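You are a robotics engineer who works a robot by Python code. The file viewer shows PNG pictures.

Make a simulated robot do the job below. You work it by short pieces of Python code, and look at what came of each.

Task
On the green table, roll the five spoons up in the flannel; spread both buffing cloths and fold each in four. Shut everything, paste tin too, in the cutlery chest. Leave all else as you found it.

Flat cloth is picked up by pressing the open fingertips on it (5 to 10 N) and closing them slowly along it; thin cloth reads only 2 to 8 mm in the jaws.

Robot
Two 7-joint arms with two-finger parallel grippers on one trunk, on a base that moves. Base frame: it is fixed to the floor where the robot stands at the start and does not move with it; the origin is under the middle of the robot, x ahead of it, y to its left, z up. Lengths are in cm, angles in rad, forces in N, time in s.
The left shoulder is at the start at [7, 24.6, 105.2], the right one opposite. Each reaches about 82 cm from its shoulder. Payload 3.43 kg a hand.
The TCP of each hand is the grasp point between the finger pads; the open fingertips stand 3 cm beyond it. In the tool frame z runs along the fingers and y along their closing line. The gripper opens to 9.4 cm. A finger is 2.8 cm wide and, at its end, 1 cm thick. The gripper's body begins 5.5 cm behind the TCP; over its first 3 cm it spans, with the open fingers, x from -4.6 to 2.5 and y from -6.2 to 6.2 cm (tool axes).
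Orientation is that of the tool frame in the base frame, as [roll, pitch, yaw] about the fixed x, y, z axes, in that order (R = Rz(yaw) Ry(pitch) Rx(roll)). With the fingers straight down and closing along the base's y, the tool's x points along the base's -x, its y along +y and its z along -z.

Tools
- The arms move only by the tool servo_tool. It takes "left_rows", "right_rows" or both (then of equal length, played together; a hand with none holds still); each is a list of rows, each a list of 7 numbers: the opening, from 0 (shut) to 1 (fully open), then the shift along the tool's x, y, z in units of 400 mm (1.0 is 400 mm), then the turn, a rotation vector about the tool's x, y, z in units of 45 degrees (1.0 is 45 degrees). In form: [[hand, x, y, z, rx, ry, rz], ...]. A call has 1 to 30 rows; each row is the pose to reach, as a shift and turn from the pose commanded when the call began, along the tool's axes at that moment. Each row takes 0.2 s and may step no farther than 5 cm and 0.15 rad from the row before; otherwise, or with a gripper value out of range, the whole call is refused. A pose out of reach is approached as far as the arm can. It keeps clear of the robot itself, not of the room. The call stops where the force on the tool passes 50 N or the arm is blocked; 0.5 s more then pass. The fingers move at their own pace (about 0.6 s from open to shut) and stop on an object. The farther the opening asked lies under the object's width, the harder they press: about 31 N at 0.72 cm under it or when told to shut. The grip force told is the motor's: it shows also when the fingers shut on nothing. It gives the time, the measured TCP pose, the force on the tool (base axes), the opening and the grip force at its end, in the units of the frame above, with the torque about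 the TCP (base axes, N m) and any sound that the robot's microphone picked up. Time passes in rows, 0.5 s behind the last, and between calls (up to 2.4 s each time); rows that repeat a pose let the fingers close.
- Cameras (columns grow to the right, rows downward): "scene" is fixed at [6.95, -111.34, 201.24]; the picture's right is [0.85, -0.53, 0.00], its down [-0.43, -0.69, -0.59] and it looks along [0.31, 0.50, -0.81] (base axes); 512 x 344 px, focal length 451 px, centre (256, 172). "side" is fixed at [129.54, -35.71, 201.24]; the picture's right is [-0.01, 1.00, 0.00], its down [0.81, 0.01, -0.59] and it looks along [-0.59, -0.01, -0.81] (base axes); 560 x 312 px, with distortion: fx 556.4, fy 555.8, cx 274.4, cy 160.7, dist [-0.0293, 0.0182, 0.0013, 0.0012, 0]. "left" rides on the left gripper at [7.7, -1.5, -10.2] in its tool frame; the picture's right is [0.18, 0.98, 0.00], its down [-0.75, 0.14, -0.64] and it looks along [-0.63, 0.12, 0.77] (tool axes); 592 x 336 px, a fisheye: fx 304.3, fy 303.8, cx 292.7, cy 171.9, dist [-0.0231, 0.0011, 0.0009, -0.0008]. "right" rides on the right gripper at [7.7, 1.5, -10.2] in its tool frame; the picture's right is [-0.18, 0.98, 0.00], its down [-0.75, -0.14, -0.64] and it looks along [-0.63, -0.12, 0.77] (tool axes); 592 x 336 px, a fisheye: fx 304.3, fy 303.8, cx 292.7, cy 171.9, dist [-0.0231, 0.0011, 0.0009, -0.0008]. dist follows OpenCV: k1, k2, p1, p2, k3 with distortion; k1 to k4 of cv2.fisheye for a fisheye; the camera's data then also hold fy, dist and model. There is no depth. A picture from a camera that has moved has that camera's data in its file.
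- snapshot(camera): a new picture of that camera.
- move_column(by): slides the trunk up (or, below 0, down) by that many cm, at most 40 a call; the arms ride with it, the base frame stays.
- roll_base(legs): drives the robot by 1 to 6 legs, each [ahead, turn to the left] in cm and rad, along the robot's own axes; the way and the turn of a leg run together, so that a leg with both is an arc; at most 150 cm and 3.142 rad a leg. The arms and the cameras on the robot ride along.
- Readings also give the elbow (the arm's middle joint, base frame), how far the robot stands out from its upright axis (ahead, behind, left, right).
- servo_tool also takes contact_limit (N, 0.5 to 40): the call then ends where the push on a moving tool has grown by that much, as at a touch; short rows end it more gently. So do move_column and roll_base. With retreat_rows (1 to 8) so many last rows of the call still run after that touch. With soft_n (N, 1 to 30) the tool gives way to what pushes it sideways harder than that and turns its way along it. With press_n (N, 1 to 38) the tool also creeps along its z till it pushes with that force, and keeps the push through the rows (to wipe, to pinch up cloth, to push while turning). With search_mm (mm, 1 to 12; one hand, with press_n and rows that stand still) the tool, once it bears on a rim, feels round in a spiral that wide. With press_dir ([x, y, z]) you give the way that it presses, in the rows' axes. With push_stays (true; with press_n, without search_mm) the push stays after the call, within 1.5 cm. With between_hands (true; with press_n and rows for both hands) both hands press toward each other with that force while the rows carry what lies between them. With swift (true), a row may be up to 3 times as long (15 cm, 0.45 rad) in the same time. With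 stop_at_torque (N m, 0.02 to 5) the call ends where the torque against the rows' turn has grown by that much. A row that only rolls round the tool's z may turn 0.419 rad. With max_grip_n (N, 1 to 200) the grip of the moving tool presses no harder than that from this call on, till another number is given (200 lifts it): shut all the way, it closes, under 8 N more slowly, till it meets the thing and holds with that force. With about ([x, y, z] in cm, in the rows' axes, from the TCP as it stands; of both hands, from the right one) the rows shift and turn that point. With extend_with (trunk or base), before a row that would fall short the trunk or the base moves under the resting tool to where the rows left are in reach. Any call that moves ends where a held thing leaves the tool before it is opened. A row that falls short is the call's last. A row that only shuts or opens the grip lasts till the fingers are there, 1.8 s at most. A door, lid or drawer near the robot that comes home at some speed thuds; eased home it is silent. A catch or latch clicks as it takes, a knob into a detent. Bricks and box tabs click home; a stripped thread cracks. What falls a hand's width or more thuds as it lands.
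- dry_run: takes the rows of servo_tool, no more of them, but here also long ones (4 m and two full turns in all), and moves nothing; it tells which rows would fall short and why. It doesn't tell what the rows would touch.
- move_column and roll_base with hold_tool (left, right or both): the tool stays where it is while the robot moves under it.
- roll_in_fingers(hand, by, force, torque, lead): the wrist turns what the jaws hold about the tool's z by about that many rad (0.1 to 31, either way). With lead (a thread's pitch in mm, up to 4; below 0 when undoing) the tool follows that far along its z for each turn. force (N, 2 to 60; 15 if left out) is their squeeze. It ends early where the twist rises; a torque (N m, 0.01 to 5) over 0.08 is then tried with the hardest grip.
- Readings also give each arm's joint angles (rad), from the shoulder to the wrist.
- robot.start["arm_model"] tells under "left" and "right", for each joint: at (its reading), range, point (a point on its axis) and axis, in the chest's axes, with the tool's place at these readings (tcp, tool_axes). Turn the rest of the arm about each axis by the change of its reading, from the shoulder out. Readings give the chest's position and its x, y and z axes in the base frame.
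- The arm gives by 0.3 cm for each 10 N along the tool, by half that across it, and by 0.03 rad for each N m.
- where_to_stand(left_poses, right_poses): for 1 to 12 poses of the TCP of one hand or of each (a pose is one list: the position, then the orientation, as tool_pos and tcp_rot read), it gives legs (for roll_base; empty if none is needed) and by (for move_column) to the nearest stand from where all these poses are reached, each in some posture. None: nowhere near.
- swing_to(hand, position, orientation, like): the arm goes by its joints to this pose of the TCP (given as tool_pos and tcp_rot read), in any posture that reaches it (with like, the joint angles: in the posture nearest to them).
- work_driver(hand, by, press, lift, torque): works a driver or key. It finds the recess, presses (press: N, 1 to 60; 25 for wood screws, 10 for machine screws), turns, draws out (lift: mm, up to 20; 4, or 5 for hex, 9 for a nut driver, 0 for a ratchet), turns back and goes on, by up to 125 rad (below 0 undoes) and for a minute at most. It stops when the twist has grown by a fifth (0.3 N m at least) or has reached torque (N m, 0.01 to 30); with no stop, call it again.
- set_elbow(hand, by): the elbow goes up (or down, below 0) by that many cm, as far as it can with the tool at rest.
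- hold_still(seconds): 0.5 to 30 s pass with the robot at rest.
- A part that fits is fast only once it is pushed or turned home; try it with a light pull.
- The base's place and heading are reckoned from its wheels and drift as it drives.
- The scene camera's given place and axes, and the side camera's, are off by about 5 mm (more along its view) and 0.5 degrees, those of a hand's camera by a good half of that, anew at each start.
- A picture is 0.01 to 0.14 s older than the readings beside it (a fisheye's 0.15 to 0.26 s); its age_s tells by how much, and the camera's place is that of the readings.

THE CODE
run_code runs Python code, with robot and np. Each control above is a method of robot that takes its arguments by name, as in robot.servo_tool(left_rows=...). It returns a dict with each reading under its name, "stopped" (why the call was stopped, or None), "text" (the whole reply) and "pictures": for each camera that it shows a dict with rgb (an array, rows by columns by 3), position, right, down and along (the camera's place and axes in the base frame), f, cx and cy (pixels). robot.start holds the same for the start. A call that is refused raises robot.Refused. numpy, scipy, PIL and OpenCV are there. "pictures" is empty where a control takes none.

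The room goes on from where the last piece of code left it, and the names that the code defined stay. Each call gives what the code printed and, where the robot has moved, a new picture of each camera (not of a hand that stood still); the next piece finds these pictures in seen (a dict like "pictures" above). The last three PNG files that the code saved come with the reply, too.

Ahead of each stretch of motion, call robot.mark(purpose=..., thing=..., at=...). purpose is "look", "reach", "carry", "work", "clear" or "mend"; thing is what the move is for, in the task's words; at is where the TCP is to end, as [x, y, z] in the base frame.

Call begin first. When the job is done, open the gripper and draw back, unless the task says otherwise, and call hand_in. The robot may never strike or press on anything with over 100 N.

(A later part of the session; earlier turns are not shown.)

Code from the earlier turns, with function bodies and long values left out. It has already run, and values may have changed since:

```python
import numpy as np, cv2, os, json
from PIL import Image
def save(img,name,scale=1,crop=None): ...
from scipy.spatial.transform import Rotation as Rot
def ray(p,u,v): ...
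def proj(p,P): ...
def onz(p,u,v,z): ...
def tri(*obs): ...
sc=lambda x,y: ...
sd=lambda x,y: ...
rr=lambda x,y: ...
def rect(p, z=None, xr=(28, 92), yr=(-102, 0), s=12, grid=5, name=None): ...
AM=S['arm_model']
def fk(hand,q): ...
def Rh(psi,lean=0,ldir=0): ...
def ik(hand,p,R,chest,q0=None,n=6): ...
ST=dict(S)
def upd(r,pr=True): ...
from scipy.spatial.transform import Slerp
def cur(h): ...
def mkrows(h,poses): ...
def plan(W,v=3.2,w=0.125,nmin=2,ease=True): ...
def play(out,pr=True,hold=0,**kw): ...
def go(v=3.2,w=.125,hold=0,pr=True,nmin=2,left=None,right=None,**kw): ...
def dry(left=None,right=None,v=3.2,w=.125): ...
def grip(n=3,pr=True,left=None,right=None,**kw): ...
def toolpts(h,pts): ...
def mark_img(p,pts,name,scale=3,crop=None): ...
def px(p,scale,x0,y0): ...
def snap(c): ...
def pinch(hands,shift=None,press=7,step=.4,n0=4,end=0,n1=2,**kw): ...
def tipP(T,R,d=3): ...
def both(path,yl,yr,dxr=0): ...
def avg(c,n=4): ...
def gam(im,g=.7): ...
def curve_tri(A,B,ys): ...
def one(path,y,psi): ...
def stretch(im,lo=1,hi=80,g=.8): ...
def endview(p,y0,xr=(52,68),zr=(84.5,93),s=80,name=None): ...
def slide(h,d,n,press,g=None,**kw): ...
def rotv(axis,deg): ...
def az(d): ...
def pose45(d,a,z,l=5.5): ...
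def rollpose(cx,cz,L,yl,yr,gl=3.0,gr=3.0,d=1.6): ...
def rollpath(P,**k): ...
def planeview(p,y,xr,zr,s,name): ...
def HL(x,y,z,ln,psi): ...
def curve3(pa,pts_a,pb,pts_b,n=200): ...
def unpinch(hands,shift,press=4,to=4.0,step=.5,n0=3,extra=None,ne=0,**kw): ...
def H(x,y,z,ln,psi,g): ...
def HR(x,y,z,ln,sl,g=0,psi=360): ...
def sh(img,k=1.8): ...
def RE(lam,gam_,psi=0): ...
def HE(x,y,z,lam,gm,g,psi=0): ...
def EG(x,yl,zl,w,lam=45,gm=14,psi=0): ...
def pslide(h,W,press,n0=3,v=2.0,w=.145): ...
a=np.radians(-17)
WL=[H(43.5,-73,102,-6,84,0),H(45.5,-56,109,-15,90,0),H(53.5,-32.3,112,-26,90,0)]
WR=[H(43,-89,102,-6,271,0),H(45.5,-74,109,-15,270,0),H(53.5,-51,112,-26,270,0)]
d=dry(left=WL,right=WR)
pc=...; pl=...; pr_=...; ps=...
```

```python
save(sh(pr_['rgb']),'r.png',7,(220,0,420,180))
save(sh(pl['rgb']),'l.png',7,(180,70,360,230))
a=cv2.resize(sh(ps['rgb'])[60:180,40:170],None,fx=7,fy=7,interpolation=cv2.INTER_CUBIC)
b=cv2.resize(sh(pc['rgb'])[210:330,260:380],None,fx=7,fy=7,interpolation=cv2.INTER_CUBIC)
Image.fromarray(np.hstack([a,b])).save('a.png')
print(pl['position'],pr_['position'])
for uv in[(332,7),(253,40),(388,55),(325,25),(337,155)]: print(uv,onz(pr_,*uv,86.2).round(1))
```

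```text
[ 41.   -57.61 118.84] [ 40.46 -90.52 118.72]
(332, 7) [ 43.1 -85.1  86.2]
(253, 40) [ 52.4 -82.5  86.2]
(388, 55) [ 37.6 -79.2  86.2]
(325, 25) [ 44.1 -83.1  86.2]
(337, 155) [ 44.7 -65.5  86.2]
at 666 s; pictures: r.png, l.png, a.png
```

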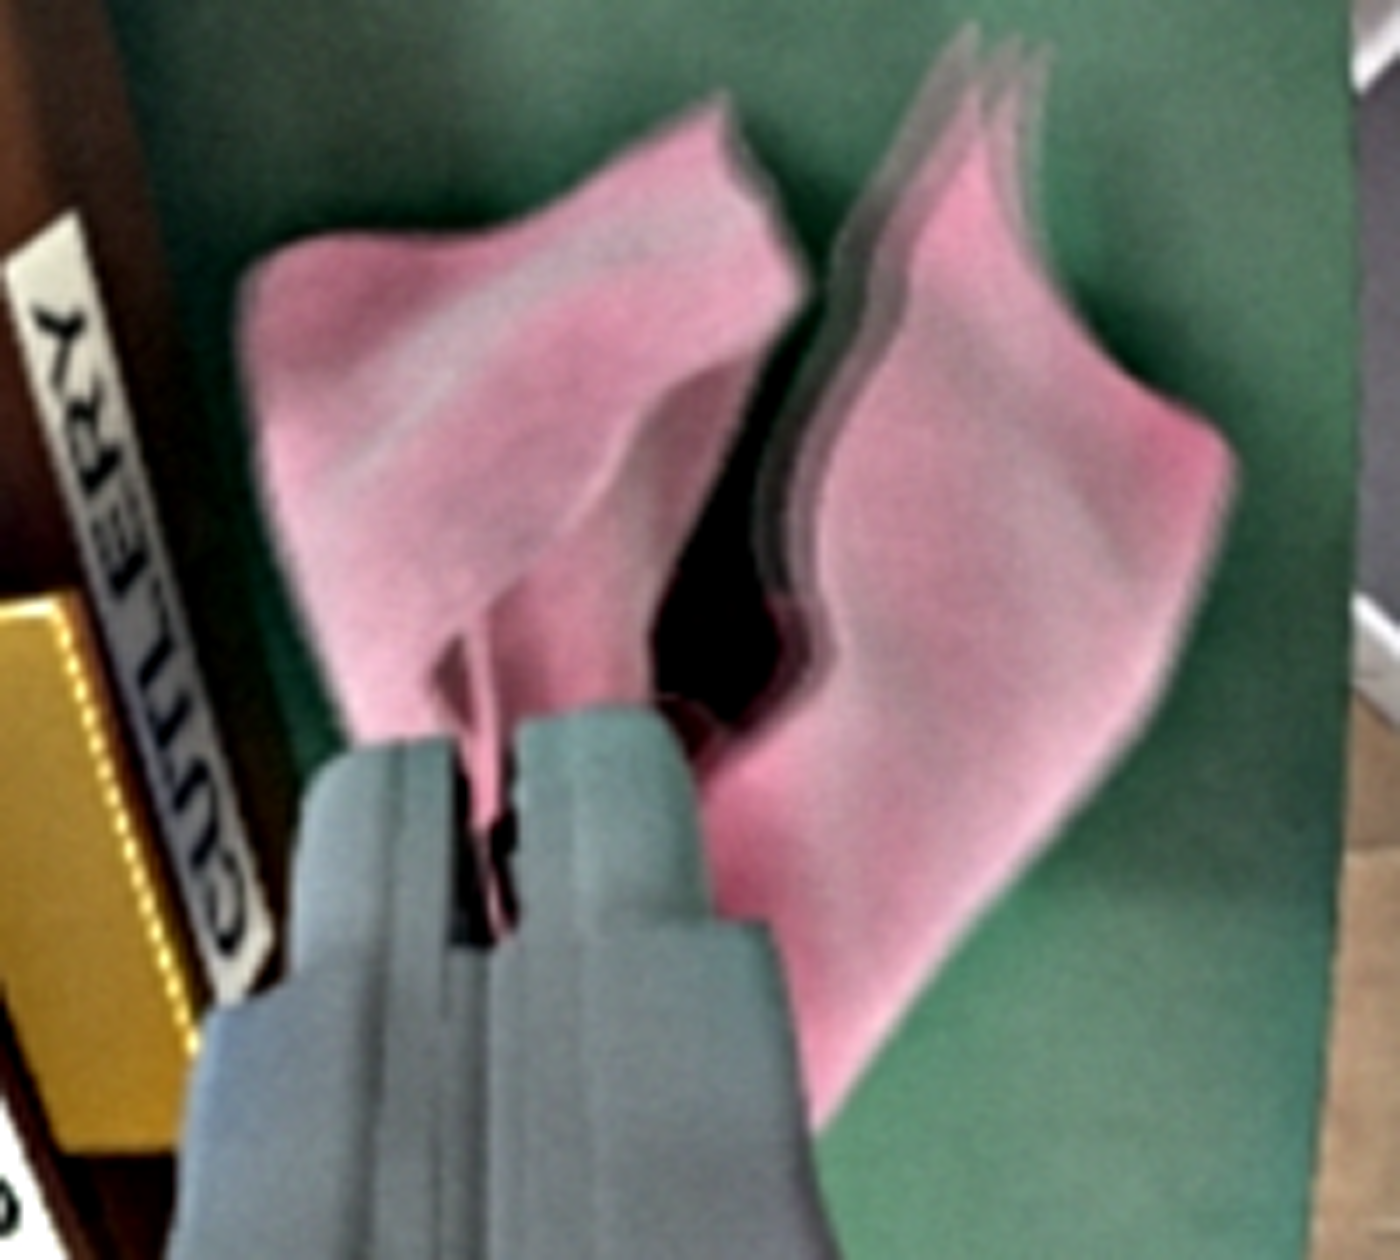

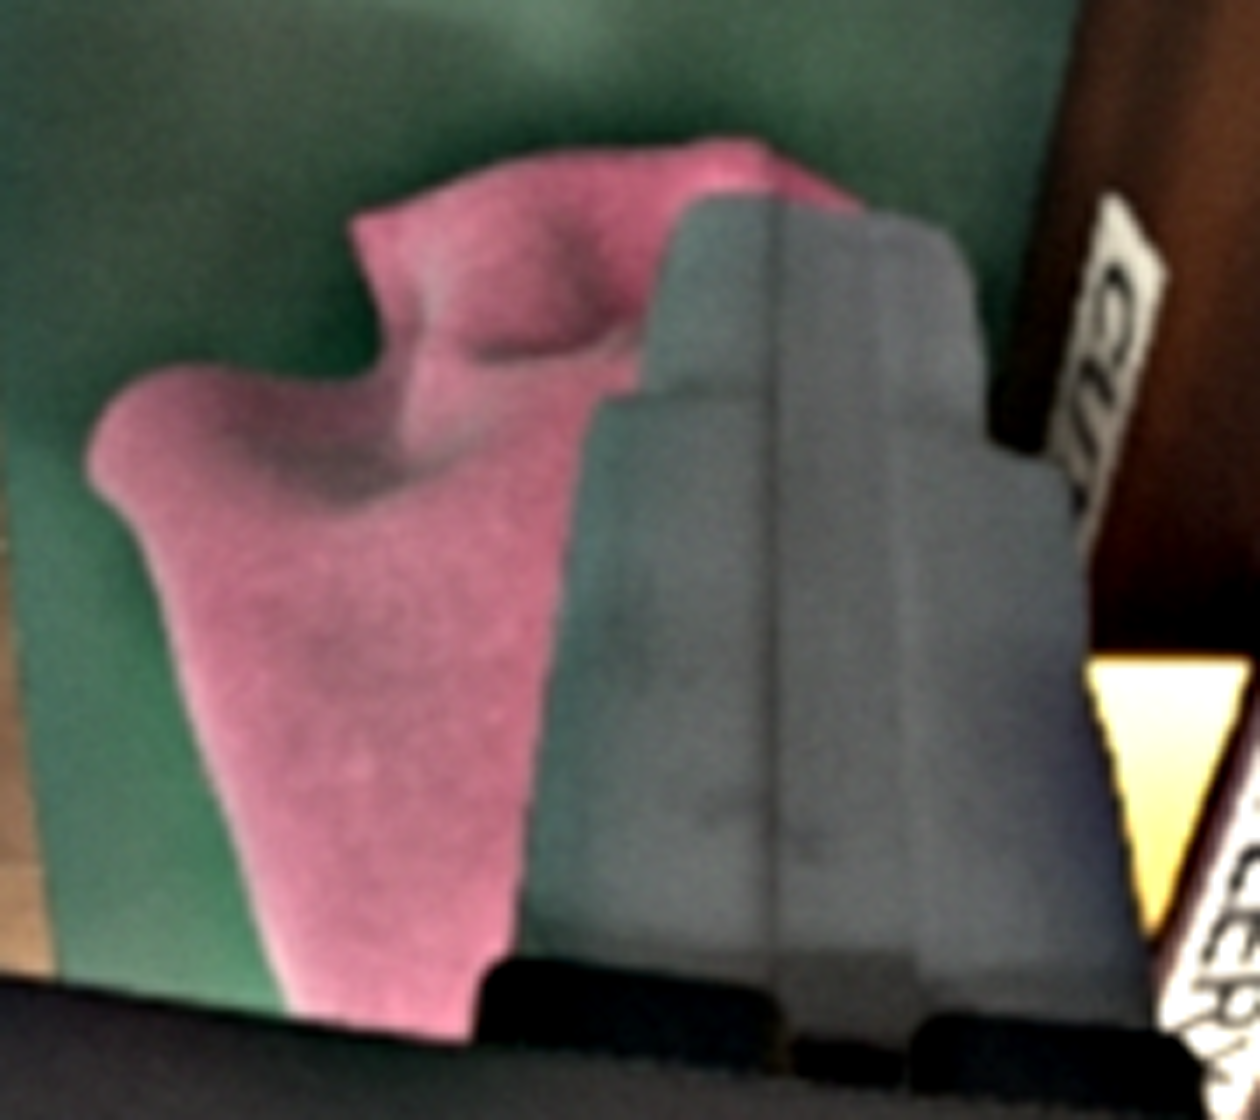

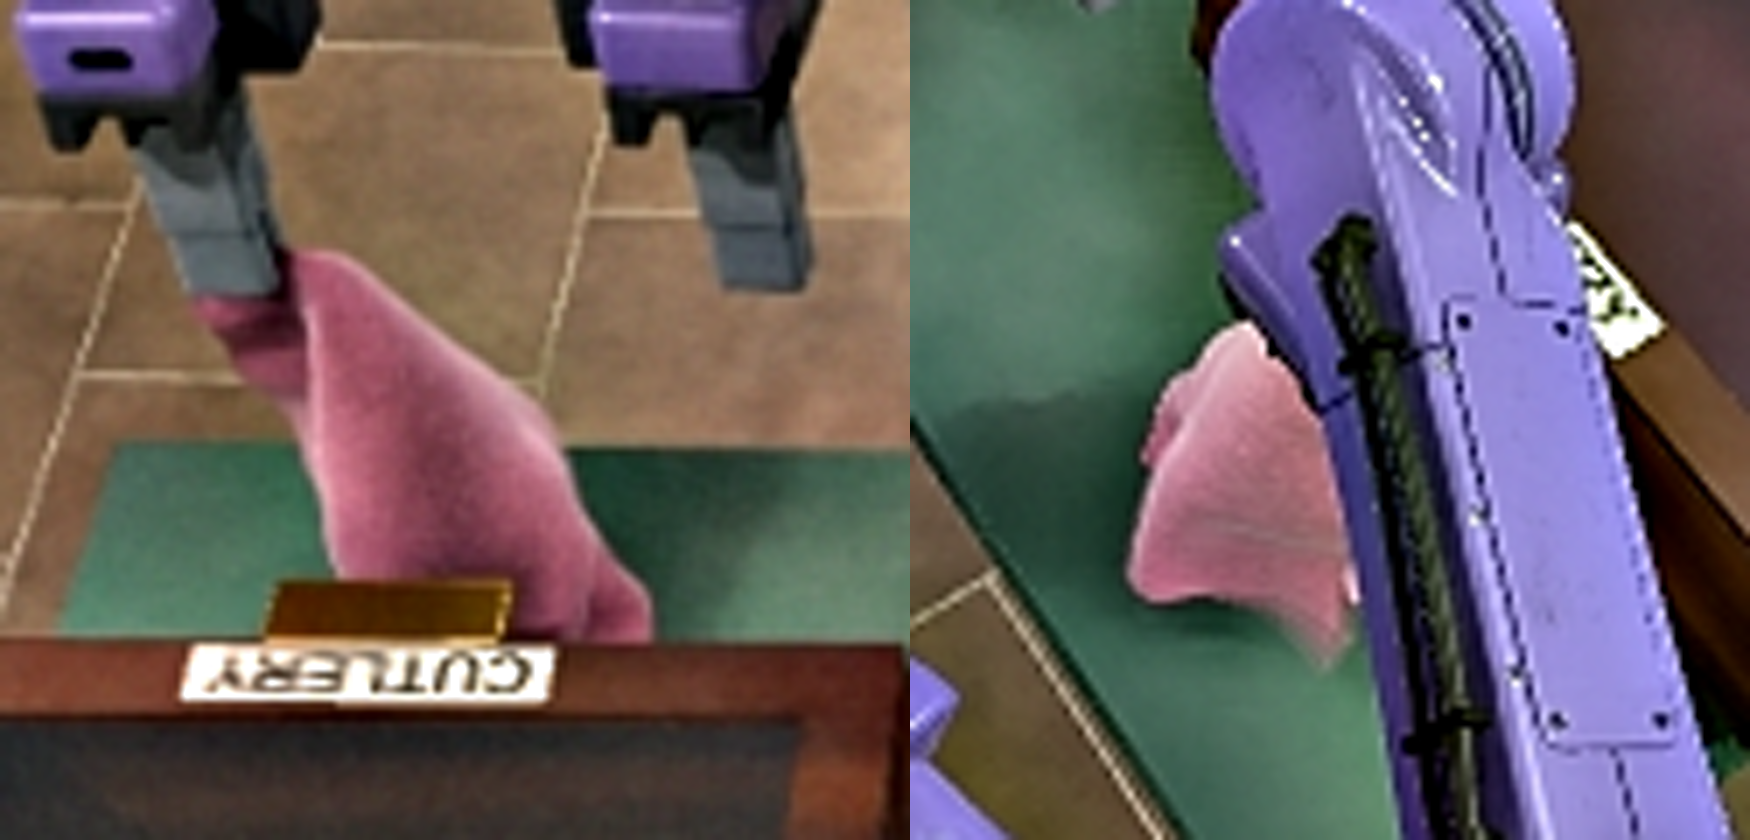

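```python
print(AM['left']['range']);print(AM['right']['range'])
def RF(f,dip=0,roll=0):
    """fingers point to azimuth f, dip deg below level, camera up; roll about the fingers"""
    return Rh(f,90-dip,f+180)@Rot.from_rotvec([0,0,np.radians(roll)]).as_matrix()
print(RF(0).round(2),RF(-90,20).round(2))
ch=np.array(ST['chest position']);ql=ST['left_joint angles'];qr=ST['right_joint angles']
for f in(20,0,-30,-60,-90):
    for dip in(0,25):
        R=RF(f,dip);print(f,dip,ik('left',tipP([52,-48,100],R),R,ch,ql))
for psi in(270,200,140,110):
    R=Rh(psi,-10);print(psi,ik('right',tipP([52,-50,121],R),R,ch,qr))
for x,z,ln in[(62,111,-40),(69,109,-44),(56,94.3,-30),(41,87,-10),(41,87,-40)]:
    for psi in(270,90):
        R=Rh(psi,ln);print(x,z,ln,psi,ik('left',tipP([x,-31,z],R),R,ch,ql))
```

```text
[[-1.15192, 2.96706], [-0.40143, 2.56563], [-2.56563, 2.56563], [0.03491, 2.51327], [-2.86234, 2.86234], [-2.86234, 2.86234], [-3.00197, 3.00197]]
[[-1.15192, 2.96706], [-0.40143, 2.56563], [-2.56563, 2.56563], [0.03491, 2.51327], [-2.86234, 2.86234], [-2.86234, 2.86234], [-3.00197, 3.00197]]
[[ 0. -0.  1.]
 [ 0. -1. -0.]
 [ 1.  0. -0.]] [[ 0.   -1.   -0.  ]
 [-0.34  0.   -0.94]
 [ 0.94  0.   -0.34]]
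20 0 (np.float64(0.0), array([ 1.85, -0.35,  0.51,  2.07, -1.16, -2.69,  1.03]), array([ 41., -46., 131.]))
20 25 (np.float64(0.0), array([ 1.81,  0.2 ,  0.83,  2.27, -1.66, -2.33,  0.3 ]), array([ 43., -31., 131.]))
0 0 (np.float64(0.0), array([ 1.56,  0.32,  0.59,  2.23, -2.22, -2.79,  0.47]), array([ 43., -27., 123.]))
0 25 (np.float64(0.0), array([ 1.89,  0.39,  0.66,  2.43, -2.29, -1.98, -0.06]), array([ 41., -26., 132.]))
-30 0 (np.float64(0.0), array([ 1.88,  0.04,  0.09,  2.27, -2.81, -2.37,  0.6 ]), array([ 43., -34., 132.]))
-30 25 (np.float64(1.15), array([ 2.27, -0.35,  0.1 ,  2.46, -2.81, -1.72,  0.62]), array([ 37., -45., 141.]))
-60 0 (np.float64(0.0), array([ 1.83, -0.32, -0.35,  2.06, -2.81, -2.73,  1.29]), array([ 42., -43., 130.]))
-60 25 (np.float64(0.0), array([ 1.75,  1.31,  0.81,  2.26, -2.53,  0.06, -2.59]), array([ 24.,  -7., 126.]))
-90 0 (np.float64(0.0), array([ 1.37,  1.05,  1.06,  1.67,  0.62, -1.2 ,  1.09]), array([ 31., -11., 121.]))
-90 25 (np.float64(0.0), array([ 2.13,  0.76,  0.3 ,  1.89, -2.81,  0.9 , -2.68]), array([ 35., -16., 135.]))
270 (np.float64(0.0), array([ 2.21,  0.03,  1.39,  1.46, -0.54, -1.77,  0.34]), array([ 38., -82., 143.]))
200 (np.float64(0.0), array([ 2.37, -0.01,  1.22,  1.46, -0.41, -1.62,  1.41]), array([ 36., -81., 146.]))
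140 (np.float64(0.0), array([ 2.55, -0.1 ,  1.03,  1.46, -0.21, -1.46,  2.26]), array([ 32., -79., 149.]))
110 (np.float64(0.0), array([ 2.77, -0.27,  0.79,  1.46,  0.14, -1.33,  2.5 ]), array([ 27., -74., 151.]))
62 111 -40 270 (np.float64(0.0), array([ 2.87,  0.18, -0.06,  2.21, -2.31, -0.09, -2.54]), array([ 25., -29., 153.]))
62 111 -40 90 (np.float64(0.0), array([ 1.61,  1.34,  1.59,  2.21, -1.7 , -1.39, -0.2 ]), array([ 24.,  -7., 126.]))
69 109 -44 270 (np.float64(0.0), array([ 2.64,  0.3 ,  0.04,  1.98, -2.29, -0.21, -2.58]), array([ 31., -26., 149.]))
69 109 -44 90 (np.float64(0.0), array([ 1.06,  1.13,  2.12,  1.99, -1.89, -1.4 , -0.32]), array([ 28., -10., 120.]))
56 94.3 -30 270 (np.float64(0.0), array([ 2.37,  0.84,  0.21,  2.23, -2.18, -0.7 , -2.85]), array([ 30., -14., 138.]))
56 94.3 -30 90 (np.float64(0.0), array([ 1.51,  1.34,  1.22,  2.23, -2.03, -1.16, -0.1 ]), array([ 24.,  -7., 124.]))
41 87 -10 270 (np.float64(0.0), array([ 2.3 ,  0.7 ,  0.02,  2.39, -2.19, -0.6 , -2.76]), array([ 33., -16., 139.]))
41 87 -10 90 (np.float64(0.0), array([ 1.65,  1.44,  0.82,  2.39, -1.93, -1.23, -0.08]), array([ 21.,  -6., 124.]))
41 87 -40 270 (np.float64(1.11), array([ 1.87, -0.12, -0.18,  2.46, -2.81, -1.56, -0.9 ]), array([ 43., -38., 132.]))
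41 87 -40 90 (np.float64(1.11), array([ 1.87, -0.12, -0.18,  2.46, -2.81, -1.56,  2.24]), array([ 43., -38., 132.]))
at 666 s; pictures: none, as the robot has not moved
```

```python
robot.mark(purpose='mend',thing='pink buffing cloth',at=[52,-52,124])
WL=[H(44.5,-60,110,-8,88,2),H(46,-46,111,-6,90,4),H(49,-30,108,-4,90,5)]
WR=[H(44.3,-81,117,-8,270,0),H(46,-69,121,-8,270,0),H(52,-51,121,-8,270,0)]
d=dry(left=WL,right=WR,v=2.8)
if 'every row is in reach' in d['text']:
    go(left=WL,right=WR,v=2.8,hold=4)
    ps=avg('side',4); pl=avg('left',3); pr_=avg('right',3); pc=avg('scene',4)
    a=cv2.resize(sh(ps['rgb'])[0:200,140:280],None,fx=6,fy=6,interpolation=cv2.INTER_CUBIC)
    b=cv2.resize(sh(pc['rgb'])[60:260,220:360],None,fx=6,fy=6,interpolation=cv2.INTER_CUBIC)
    Image.fromarray(np.hstack([a,b])).save('a.png')
    save(sh(pr_['rgb']),'r.png',5,(170,0,430,220))
    save(sh(pl['rgb']),'l.png',4,(130,40,470,300))
```

```text
18 rows; every row is in reach
t 670.5 stopped: None
  left [48.78, -29.8, 110.9] [3.072, -0.002, 1.569] F [-0.3, -0.2, -0.3] w 4.88 g 0.1 q [ 1.13  1.36  2.16  2.23 -0.88 -2.11 -0.01] el [23.6, -7.0, 123.8]
  right [51.6, -50.83, 123.9] [-3.002, -0.002, -1.571] F [0.5, 0.2, 0.2] w 0.28 g 15.4 q [ 1.82  0.04  1.8   1.45 -0.66 -2.28  0.68] el [42.5, -82.5, 133.6]
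at 671 s; pictures: scene, right, left, side, a.png, r.png, l.png
```

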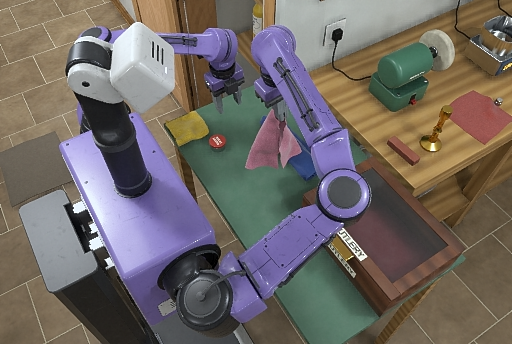

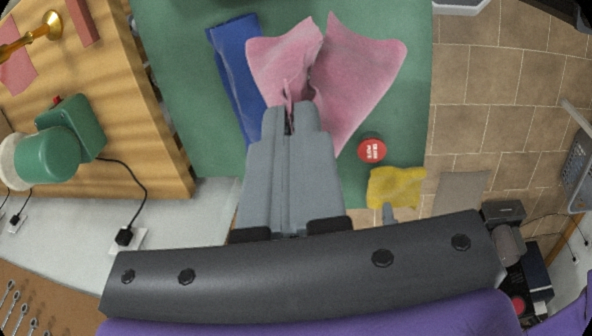

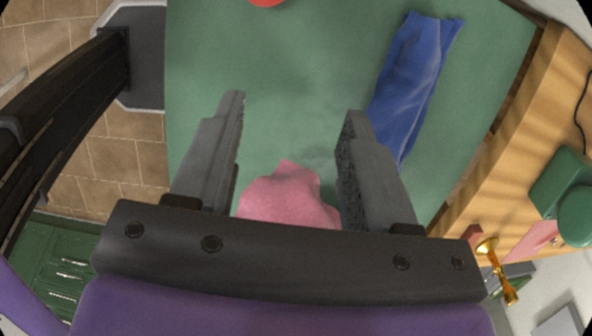

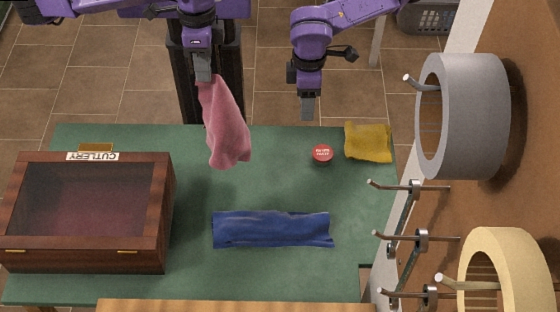

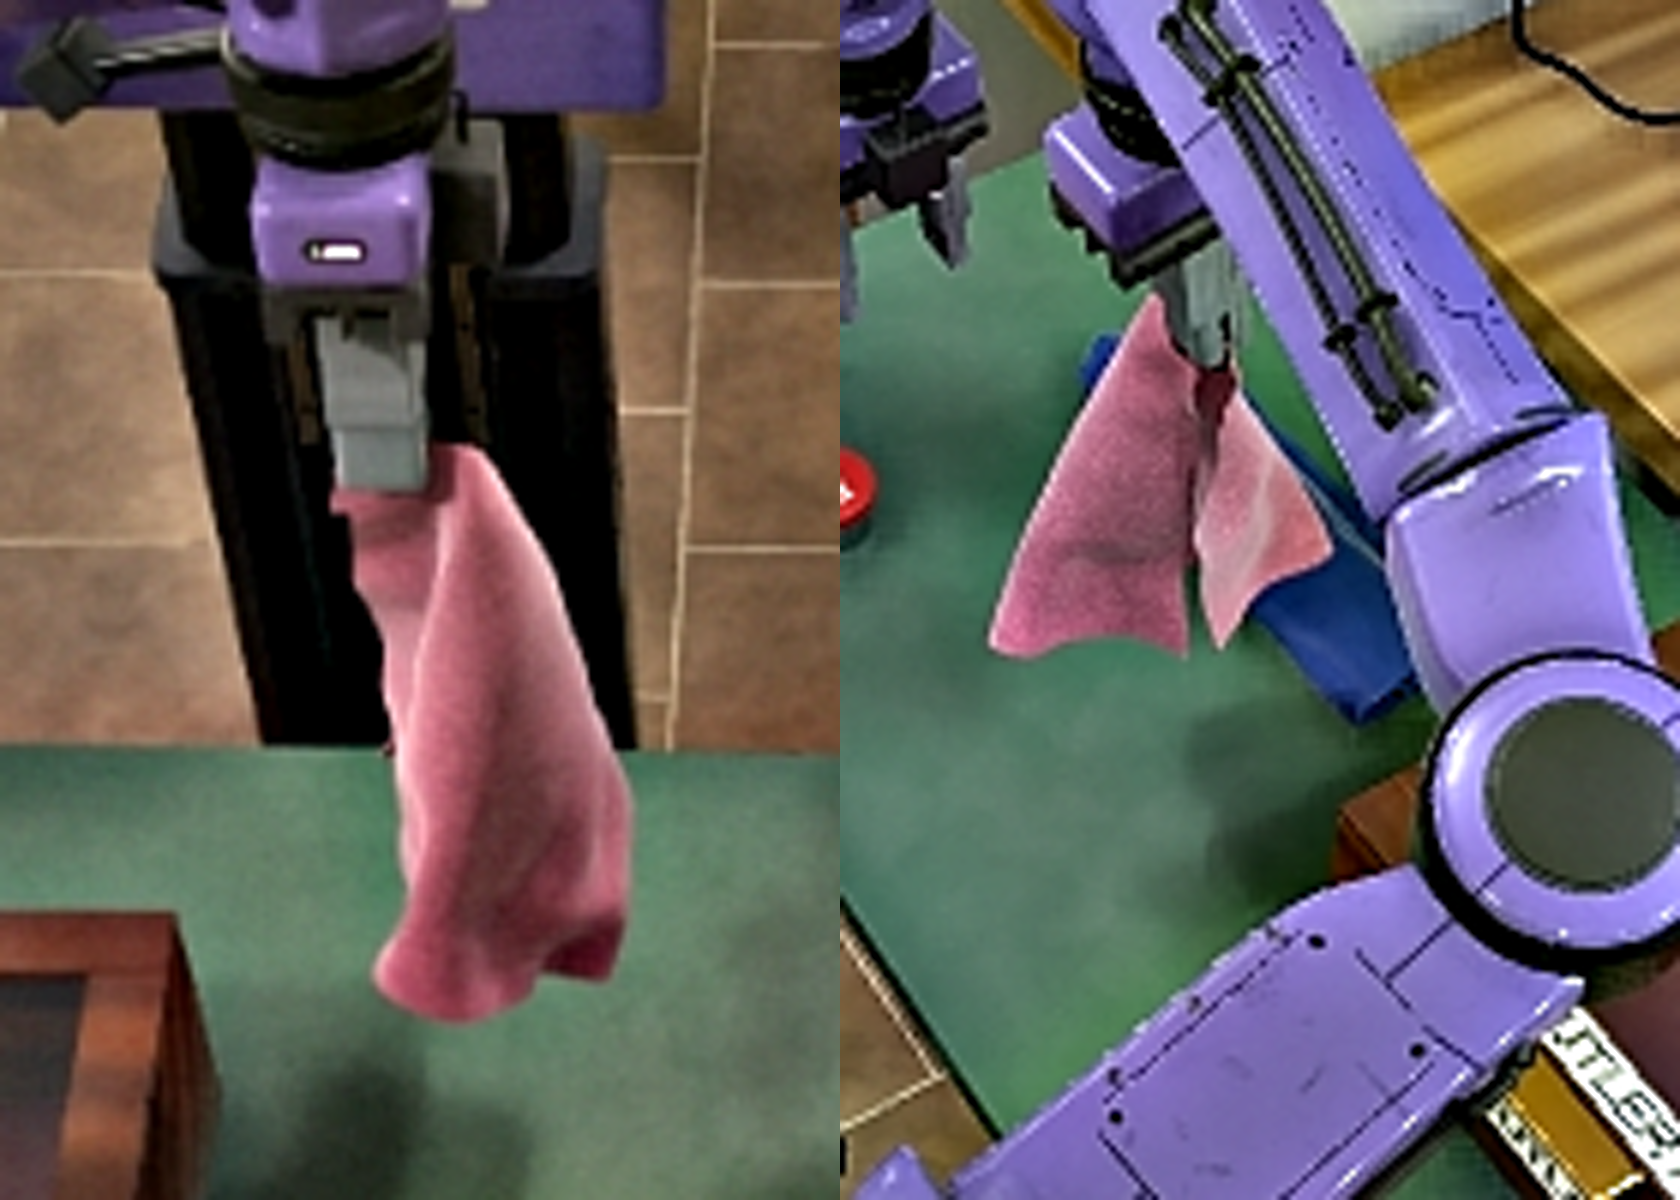

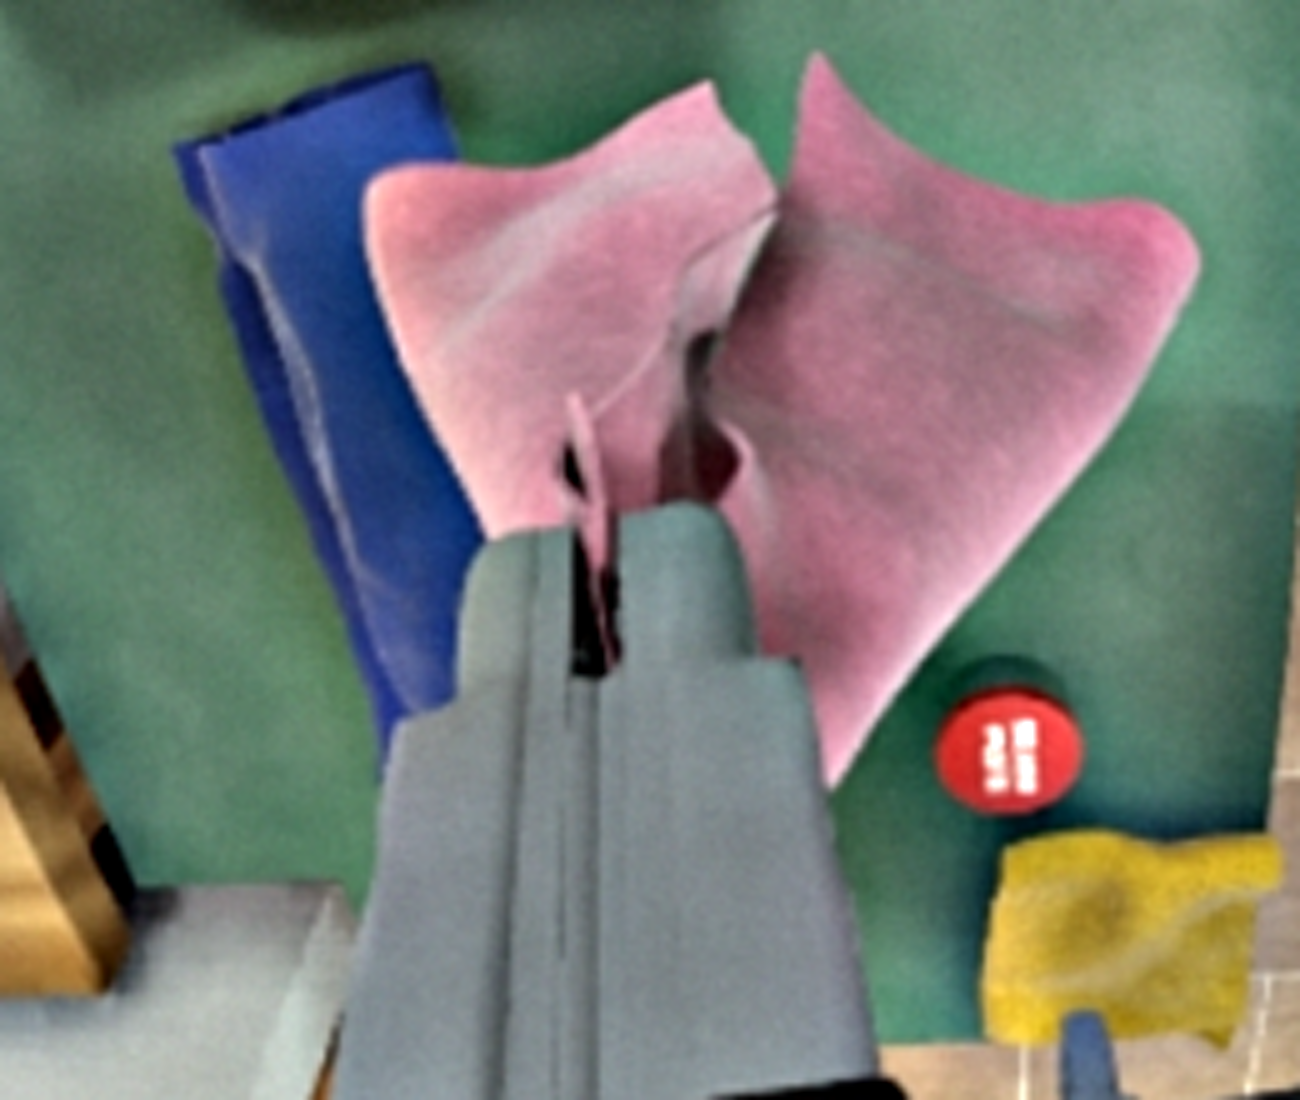

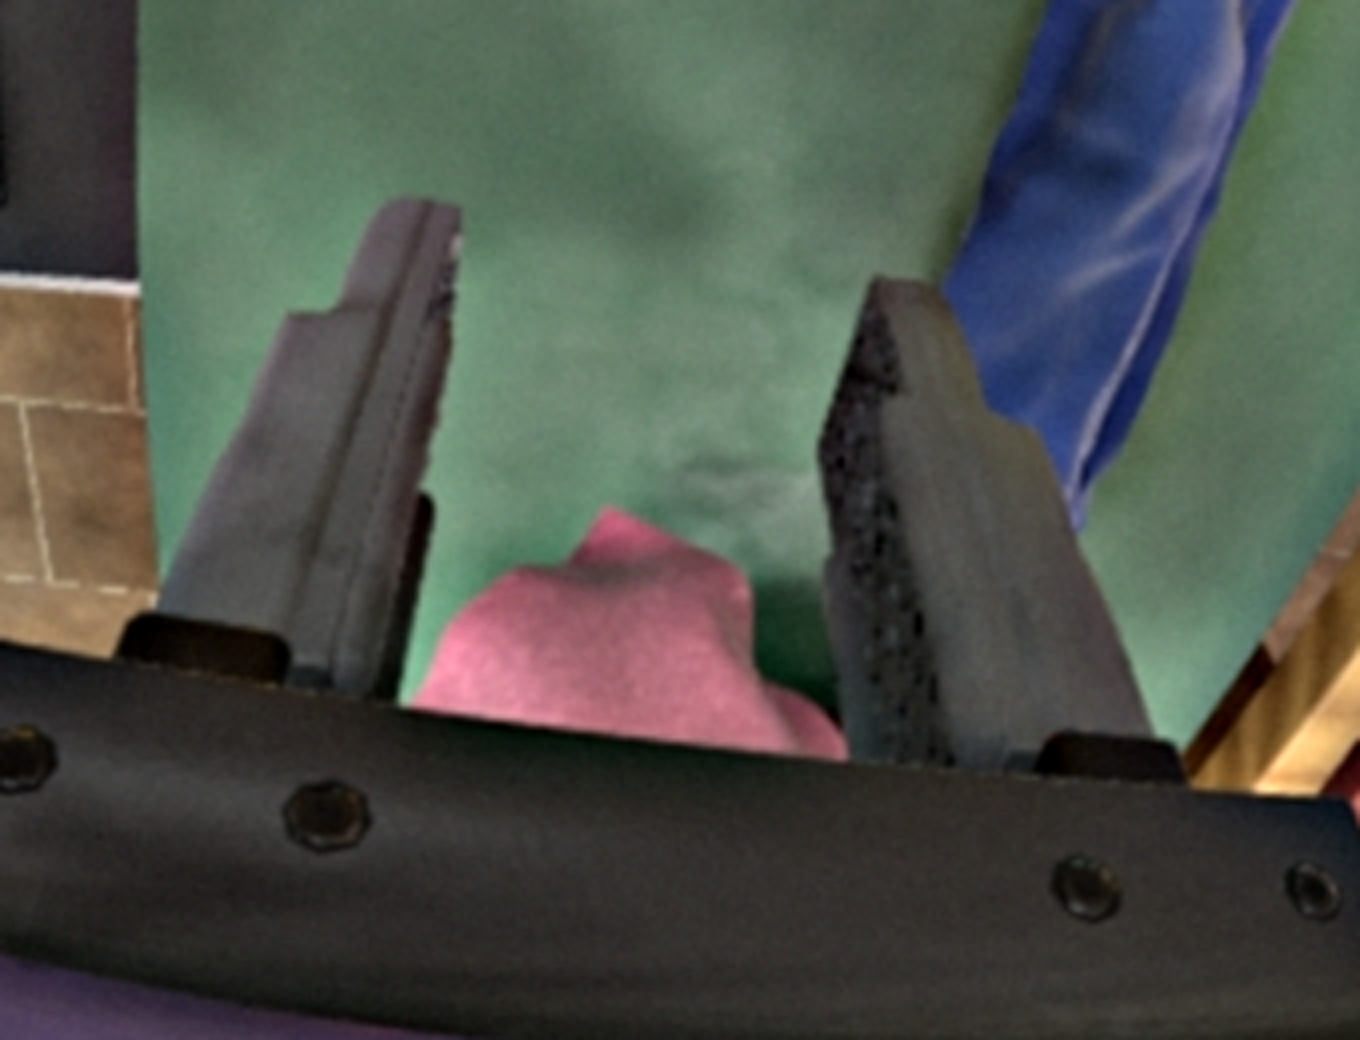

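```python
for n,(a,b) in {'NL':((277.5,169.2),(333.6,10.4)),'FR':((283.7,168),(312,16.4)),'A':((245.3,166.7),(409,50)),'B':((302,151.3),(244,38)),'top':((220+(1155-840)/6,60+295/6),(170+830/5,785/5))}.items():
    print(n,tri((pc,a[0]-.4,a[1]-.4),(pr_,b[0]-.4,b[1]-.4)))
print('D',tri((pl,130+607/4,40+507/4),(ps,140+608/6,978/6)))
```

```text
NL (array([ 50.  , -53.01, 102.89]), [0.03, 0.03])
FR (array([ 52.53, -52.29, 100.83]), [0.05, 0.05])
A (array([ 42.74, -48.38, 103.76]), [0.15, 0.15])
B (array([ 59.63, -51.33, 102.61]), [0.29, 0.29])
top (array([ 49.85, -49.85, 123.05]), [0.27, 0.27])
D (array([ 51.6 , -44.88,  92.61]), [0.11, 0.11])
at 671 s; pictures: none, as the robot has not moved
```

```python
def HF(x,y,z,f,dip,roll,g):
    R=RF(f,dip,roll);return (tipP([x,y,z],R),R,g)
def mid(a,b,t,p=None,g=None):
    R=Slerp([0,1],Rot.from_matrix([a[1],b[1]]))(t).as_matrix()
    return (np.array(a[0])*(1-t)+np.array(b[0])*t if p is None else tipP(p,R),R,(a[2]*(1-t)+b[2]*t) if g is None else g)
l0=(*cur('left'),4.9)
WR=[H(54.5,-50.5,121,-8,210,0),H(57,-50,121,-8,150,0)]
for roll in(180,0):
  for f,dip in((0,0),(0,15),(-15,10)):
    e=HF(51,-47.3,104,f,dip,roll,2.6)
    print(roll,f,dip,ik('left',e[0],e[1],ch,ST['left_joint angles']))
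    d=dry(left=[mid(l0,e,.5,[48,-38,105]),e],right=WR)
```

```text
180 0 0 (np.float64(0.0), array([ 0.79,  0.87,  1.37,  2.38, -1.58,  1.99, -2.09]), array([ 29., -14., 111.]))
19 rows; left hand would fall short: row 6, 7, 8, 9, 10, 11, 12, 13, 14, 15, 16, 17, 18, 19 (row 6: joint 4 at its end (1 is at the shoulder); short by 1.1 cm and 0.122 rad; another posture of the arm reaches the last pose; with extend_with the robot looks for a place from which the rows are in reach)
180 0 15 (np.float64(1.02), array([ 1.54,  0.64,  0.88,  2.46, -2.5 , -2.31,  2.92]), array([ 39., -19., 123.]))
19 rows; left hand would fall short: row 6, 7, 8, 9, 10, 11, 12, 13, 14, 15, 16, 17, 18, 19 (row 6: joint 4 at its end (1 is at the shoulder); short by 0.5 cm and 0.052 rad; another posture of the arm reaches the last pose; with extend_with the robot looks for a place from which the rows are in reach)
180 -15 10 (np.float64(1.63), array([ 1.46,  0.94,  0.81,  2.46, -1.2 ,  1.71, -1.67]), array([ 33., -13., 122.]))
19 rows; left hand would fall short: row 7, 8, 9, 10, 11, 12, 13, 14, 15, 16, 17, 18, 19 (row 7: joint 4 at its end (1 is at the shoulder); short by 0.7 cm and 0.07 rad; the last pose is in reach with the trunk moved by -45.0 cm; with extend_with the robot looks for a place from which the rows are in reach)
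0 0 0 (np.float64(0.0), array([ 1.51,  0.54,  0.72,  2.38, -2.52, -2.65,  0.11]), array([ 40., -22., 122.]))
19 rows; left hand would fall short: row 5, 6, 7, 8, 9, 10, 11, 12, 13, 14, 15, 16, 17, 18, 19 (row 5: joint 4 at its end (1 is at the shoulder); short by 0.3 cm and 0.035 rad; another posture of the arm reaches the last pose; with extend_with the robot looks for a place from which the rows are in reach)
0 0 15 (np.float64(1.02), array([ 1.65,  0.57,  0.8 ,  2.46, -2.4 , -2.34, -0.1 ]), array([ 40., -21., 126.]))
19 rows; left hand would fall short: row 6, 7, 8, 9, 10, 11, 12, 13, 14, 15, 16, 17, 18, 19 (row 6: joint 4 at its end (1 is at the shoulder); short by 0.6 cm and 0.052 rad; another posture of the arm reaches the last pose; with extend_with the robot looks for a place from which the rows are in reach)
0 -15 10 (np.float64(1.62), array([ 1.9 ,  0.44,  0.41,  2.46, -2.81, -2.1 ,  0.02]), array([ 41., -23., 132.]))
19 rows; left hand would fall short: row 5, 6, 7, 8, 9, 10, 11, 12, 13, 14, 15, 16, 17, 18, 19 (row 5: joint 4 at its end (1 is at the shoulder); short by 0.6 cm and 0.052 rad; the last pose is in reach with the trunk moved by -45.0 cm; with extend_with the robot looks for a place from which the rows are in reach)
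at 675 s; pictures: scene, side
```

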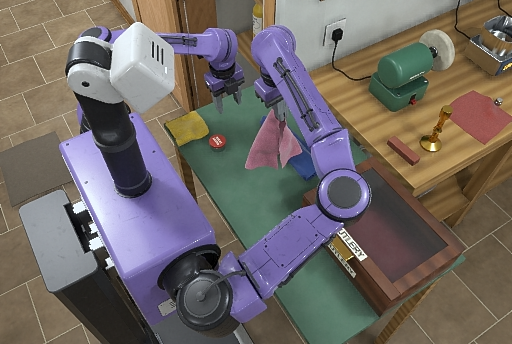

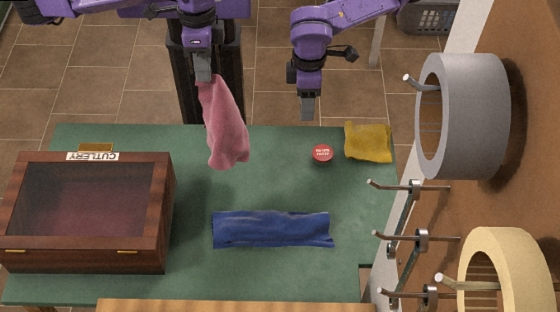

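```python
for uv in[(818,52),(880,125),(1000,190),(1140,200)]: print(onz(pr_,170+uv[0]/5-.4,uv[1]/5-.4,103).round(1))
WR=[H(57,-49.5,121,-9,198,0),H(62,-48,121,-10,127,0)]
for roll in(180,0):
  for f,dip in((-25,0),(-25,12)):
    e=HF(59,-43.5,104,f,dip,roll,2.6)
    print(roll,f,dip,ik('left',e[0],e[1],ch,ST['left_joint angles']))
    d=dry(left=[mid(l0,e,.45,[56,-33,105]),e],right=WR)
```

```text
[ 50. -53. 103.]
[ 49.  -51.4 103. ]
[ 46.7 -49.8 103. ]
[ 43.8 -49.4 103. ]
180 -25 0 (np.float64(0.0), array([ 1.11,  1.25,  1.28,  2.24, -1.32,  0.96, -1.2 ]), array([ 25.,  -8., 120.]))
22 rows; left hand would fall short: row 22 (row 22: joint 2, 5 at its end (1 is at the shoulder); short by 0.4 cm and 0.017 rad; another posture of the arm reaches the last pose; with extend_with the robot looks for a place from which the rows are in reach)
180 -25 12 (np.float64(0.0), array([ 1.24,  1.3 ,  1.28,  2.33, -0.83,  0.8 , -1.46]), array([ 24.,  -8., 122.]))
22 rows; left hand would fall short: row 19, 20, 21, 22 (row 19: joint 3, 5 at its end (1 is at the shoulder); short by 1.0 cm and 0.07 rad; another posture of the arm reaches the last pose; with extend_with the robot looks for a place from which the rows are in reach)
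0 -25 0 (np.float64(0.0), array([ 2.08, -0.04, -0.03,  2.24, -2.81, -2.16,  0.73]), array([ 41., -36., 137.]))
22 rows; every row is in reach
0 -25 12 (np.float64(3.44), array([ 0.2 ,  1.16,  2.52,  2.33, -2.81, -0.65, -2.04]), array([ 20.,  -9., 114.]))
22 rows; left hand would fall short: row 18, 19, 20, 21, 22 (row 18: joint 5 at its end (1 is at the shoulder); short by 1.3 cm and 0.14 rad; another posture of the arm reaches the last pose; with extend_with the robot looks for a place from which the rows are in reach)
at 675 s; pictures: scene, side
```

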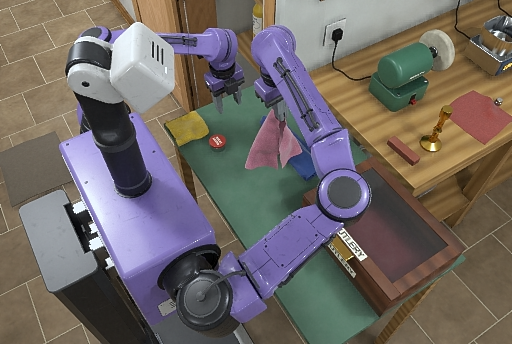

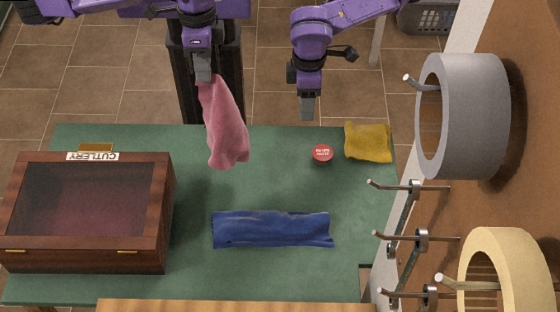

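```python
r1=H(62,-48,121,-10,135,0)
for roll in(180,0):
  for f,dip in((-12,0),(-5,8)):
    a=np.radians(f);u=np.array([np.cos(a),np.sin(a)])
    e=HF(*(np.array([62,-45.2])-3*u),104,f,dip,roll,2.6);g=HF(*(np.array([62,-45.2])+2.6*u),104,f,dip,roll,2.6)
    hl=H(63,-32.5,112,-35,90 if roll else 270,0);hr=H(63,-50.5,112,-35,270,0)
    print(roll,f,dip,ik('left',g[0],g[1],ch,[1.5,.5,.7,2.3,-2.4,-2.6,(.3 if roll==0 else -2.7)]))
    d=dry(left=[mid(l0,e,.45,[56,-35,105]),e,g,mid(g,hl,.5,[64,-36,107]),hl],right=[H(57,-49.5,121,-9,202,0),r1,r1,mid(r1,hr,.5,[63,-49,118]),hr])
```

```text
180 -12 0 (np.float64(0.0), array([ 2.1 , -0.35,  0.04,  2.1 , -2.4 , -1.92, -2.38]), array([ 40., -45., 137.]))
42 rows; left hand would fall short: row 11, 12, 13, 14, 15, 16, 17, 18, 19, 20 (row 11: joint 5 at its end (1 is at the shoulder); short by 1.1 cm and 0.105 rad; another posture of the arm reaches the last pose; with extend_with the robot looks for a place from which the rows are in reach)
180 -5 8 (np.float64(0.0), array([ 2.22, -0.27,  0.17,  2.15, -2.41, -1.66, -2.62]), array([ 39., -43., 140.]))
42 rows; left hand would fall short: row 12, 13, 14, 15, 16, 17, 18, 19 (row 12: joint 3, 5 at its end (1 is at the shoulder); short by 1.7 cm and 0.14 rad; another posture of the arm reaches the last pose; with extend_with the robot looks for a place from which the rows are in reach)
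0 -12 0 (np.float64(0.0), array([ 2.06,  0.02,  0.2 ,  2.1 , -2.65, -1.92,  0.43]), array([ 42., -35., 137.]))
42 rows; left hand would fall short: row 20, 21, 22, 23, 24, 25, 26, 27, 28, 29, 30 (row 20: the arm would meet the robot's body; short by 2.3 cm and 0.157 rad; another posture of the arm reaches the last pose; with extend_with the robot looks for a place from which the rows are in reach)
0 -5 8 (np.float64(0.0), array([ 2.11,  0.13,  0.33,  2.15, -2.59, -1.72,  0.18]), array([ 41., -32., 138.]))
42 rows; left hand would fall short: row 20, 21, 22, 23, 24, 25, 26, 27, 28, 29, 30 (row 20: the arm would meet the robot's body; short by 2.1 cm and 0.14 rad; another posture of the arm reaches the last pose; with extend_with the robot looks for a place from which the rows are in reach)
at 675 s; pictures: scene, side
```

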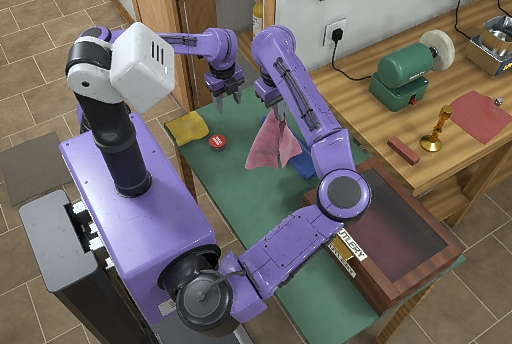

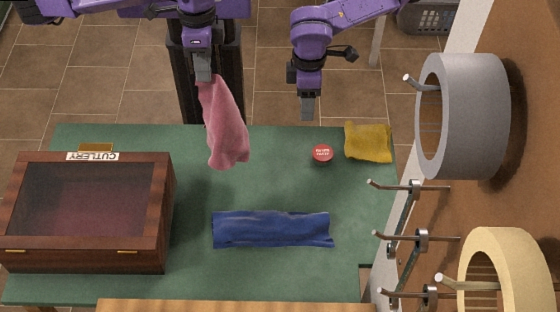

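```python
import io,contextlib
def dq(**kw):
    with contextlib.redirect_stdout(io.StringIO()): d=dry(**kw)
    return d['text']
def grasp_path(ax,ay,az_,f,dip,roll):
    psi=147+f;r1=H(ax,ay,az_,-10,psi,0)
    c=np.array([ax,ay])+Rot.from_euler('z',psi-270,degrees=True).as_matrix()[:2,:2]@[-2,-2];z=az_-17
    a=np.radians(f);u=np.array([np.cos(a),np.sin(a)])
    e=HF(*(c-3*u),z,f,dip,roll,2.6);g=HF(*(c+2.6*u),z,f,dip,roll,2.6)
    hl=H(63,-32.5,112,-30,90 if roll else 270,0);hr=H(63,-50.5,112,-30,270,0);r0=(*cur('right'),0)
    return [mid(l0,e,.45,[56,-35,105]),e,g,mid(g,hl,.5,[64,-36,107]),hl],[mid(r0,r1,.5),r1,r1,mid(r1,hr,.5,[63,-49,118]),hr]
for roll in(180,0):
  for f in(25,12,0,-12):
    for dip in(-8,0,10):
        L,Rr=grasp_path(62,-48,121,f,dip,roll);t=dq(left=L,right=Rr);print(roll,f,dip,t[:170])
```

```text
180 25 -8 left hand would fall short: row 8, 9, 10 (row 8: joint 4 at its end (1 is at the shoulder); short by 0.4 cm and 0.052 rad; another posture of the arm reaches the last pos
180 25 0 left hand would fall short: row 9 (row 9: joint 4 at its end (1 is at the shoulder); short by 0.7 cm and 0.07 rad; another posture of the arm reaches the last pose; with 
180 25 10 every row is in reach
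180 12 -8 left hand would fall short: row 10, 11, 12, 13, 14, 15, 16, 17, 18, 19, 20, 21, 22 (row 10: joint 3, 4, 5 at its end (1 is at the shoulder); short by 0.6 cm and 0.052 rad
180 12 0 left hand would fall short: row 11, 12, 13, 14, 15, 16, 17, 18, 19, 20, 21 (row 11: joint 4, 5 at its end (1 is at the shoulder); short by 1.4 cm and 0.087 rad; another p
180 12 10 every row is in reach
180 0 -8 left hand would fall short: row 12, 13, 14, 15, 16, 17, 18, 19, 20, 21, 22, 23, 24, 25, 26, 27, 28, 29, 30 (row 12: joint 2, 5 at its end (1 is at the shoulder); short by
180 0 0 left hand would fall short: row 11, 12, 13, 14, 15, 16, 17, 18, 19, 20 (row 11: joint 3, 4, 5 at its end (1 is at the shoulder); short by 1.4 cm and 0.105 rad; another po
180 0 10 left hand would fall short: row 12, 13, 14, 15, 16, 17, 18, 19 (row 12: joint 4, 5 at its end (1 is at the shoulder); short by 1.3 cm and 0.087 rad; another posture of th
180 -12 -8 left hand would fall short: row 12, 13, 14, 15, 16, 17, 18, 19, 20, 21, 22, 23, 24, 25, 26, 27, 28, 29, 30 (row 12: joint 2, 5 at its end (1 is at the shoulder); short by
180 -12 0 left hand would fall short: row 11, 12, 13, 14, 15, 16, 17, 18, 19, 20 (row 11: joint 5 at its end (1 is at the shoulder); short by 1.1 cm and 0.105 rad; another posture 
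180 -12 10 left hand would fall short: row 12, 13, 14, 15, 16, 17, 18 (row 12: joint 3, 5 at its end (1 is at the shoulder); short by 0.6 cm and 0.052 rad; another posture of the ar
0 25 -8 every row is in reach
0 25 0 every row is in reach
0 25 10 every row is in reach
0 12 -8 left hand would fall short: row 23, 24, 25, 26, 27, 28, 29, 30 (row 23: the arm would meet the robot's body; short by 1.9 cm and 0.279 rad; another posture of the arm rea
0 12 0 left hand would fall short: row 22, 23, 24, 25, 26, 27, 28, 29, 30 (row 22: joint 5 at its end (1 is at the shoulder); short by 0.6 cm and 0.052 rad; another posture of t
0 12 10 every row is in reach
0 0 -8 left hand would fall short: row 21, 22, 23, 24, 25, 26, 27, 28, 29, 30 (row 21: the arm would meet the robot's body; short by 0.3 cm and 0.017 rad; another posture of the
0 0 0 left hand would fall short: row 21, 22, 23, 24, 25, 26, 27, 28, 29, 30 (row 21: the arm would meet the robot's body; short by 1.5 cm and 0.105 rad; another posture of the
0 0 10 left hand would fall short: row 20, 21, 22, 23, 24, 25, 26, 27, 28, 29, 30 (row 20: joint 5 at its end (1 is at the shoulder); short by 1.2 cm and 0.07 rad; another postu
0 -12 -8 left hand would fall short: row 20, 21, 22, 23, 24, 25, 26, 27, 28, 29, 30 (row 20: the arm would meet the robot's body; short by 1.1 cm and 0.07 rad; another posture of 
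0 -12 0 left hand would fall short: row 20, 21, 22, 23, 24, 25, 26, 27, 28, 29, 30 (row 20: the arm would meet the robot's body; short by 2.9 cm and 0.192 rad; another posture of
0 -12 10 left hand would fall short: row 18, 19, 20, 21, 22, 23, 24, 25, 26, 27, 28, 29, 30 (row 18: the arm would meet the robot's body; short by 0.4 cm and 0.035 rad; another po
at 675 s; pictures: scene, side
```

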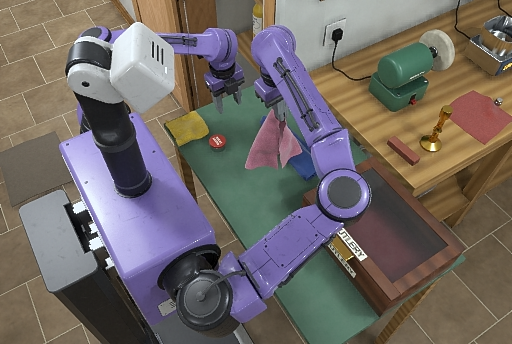

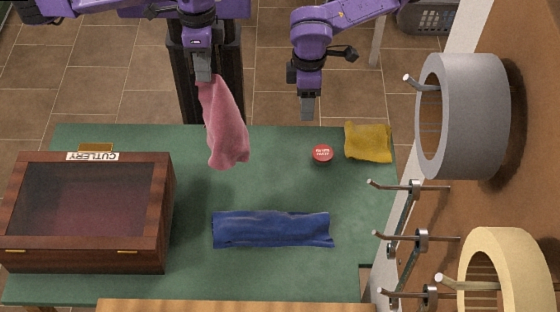

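```python
L,Rr=grasp_path(62,-47,121,20,12,180);print(dq(left=L,right=Rr))
robot.mark(purpose='reach',thing='pink buffing cloth',at=[float(x) for x in L[1][0]])
t=dq(left=L[:2],right=Rr[:2]);print(t)
if 'every row is in reach' in t:
    go(left=L[:2],right=Rr[:2],w=.11,hold=6)
    ps=avg('side',4); pl=avg('left',3); pr_=avg('right',3); pc=avg('scene',4)
    a=cv2.resize(sh(ps['rgb'])[60:260,140:280],None,fx=6,fy=6,interpolation=cv2.INTER_CUBIC)
    b=cv2.resize(sh(pc['rgb'])[40:240,230:370],None,fx=6,fy=6,interpolation=cv2.INTER_CUBIC)
    Image.fromarray(np.hstack([a,b])).save('a.png')
    save(sh(pr_['rgb']),'r.png',5,(170,0,430,220))
    save(sh(pl['rgb']),'l.png',4,(130,0,470,260))
```

```text
every row is in reach
every row is in reach
t 680.3 stopped: None
  left [54.96, -46.7, 104.71] [-3.136, 1.363, -2.789] F [1.8, 2.9, -3.6] w 2.53 g 0.1 q [ 0.71  0.64  1.76  2.2  -2.86 -2.3   2.37] el [31.7, -20.0, 107.4]
  right [61.5, -47.02, 123.98] [3.101, 0.175, 2.909] F [0.4, 0.4, 0.2] w 0.28 g 15.9 q [ 2.01 -0.24  1.44  0.82 -0.61 -1.96  1.91] el [39.5, -74.5, 137.3]
at 681 s; pictures: scene, right, left, side, a.png, r.png, l.png
```

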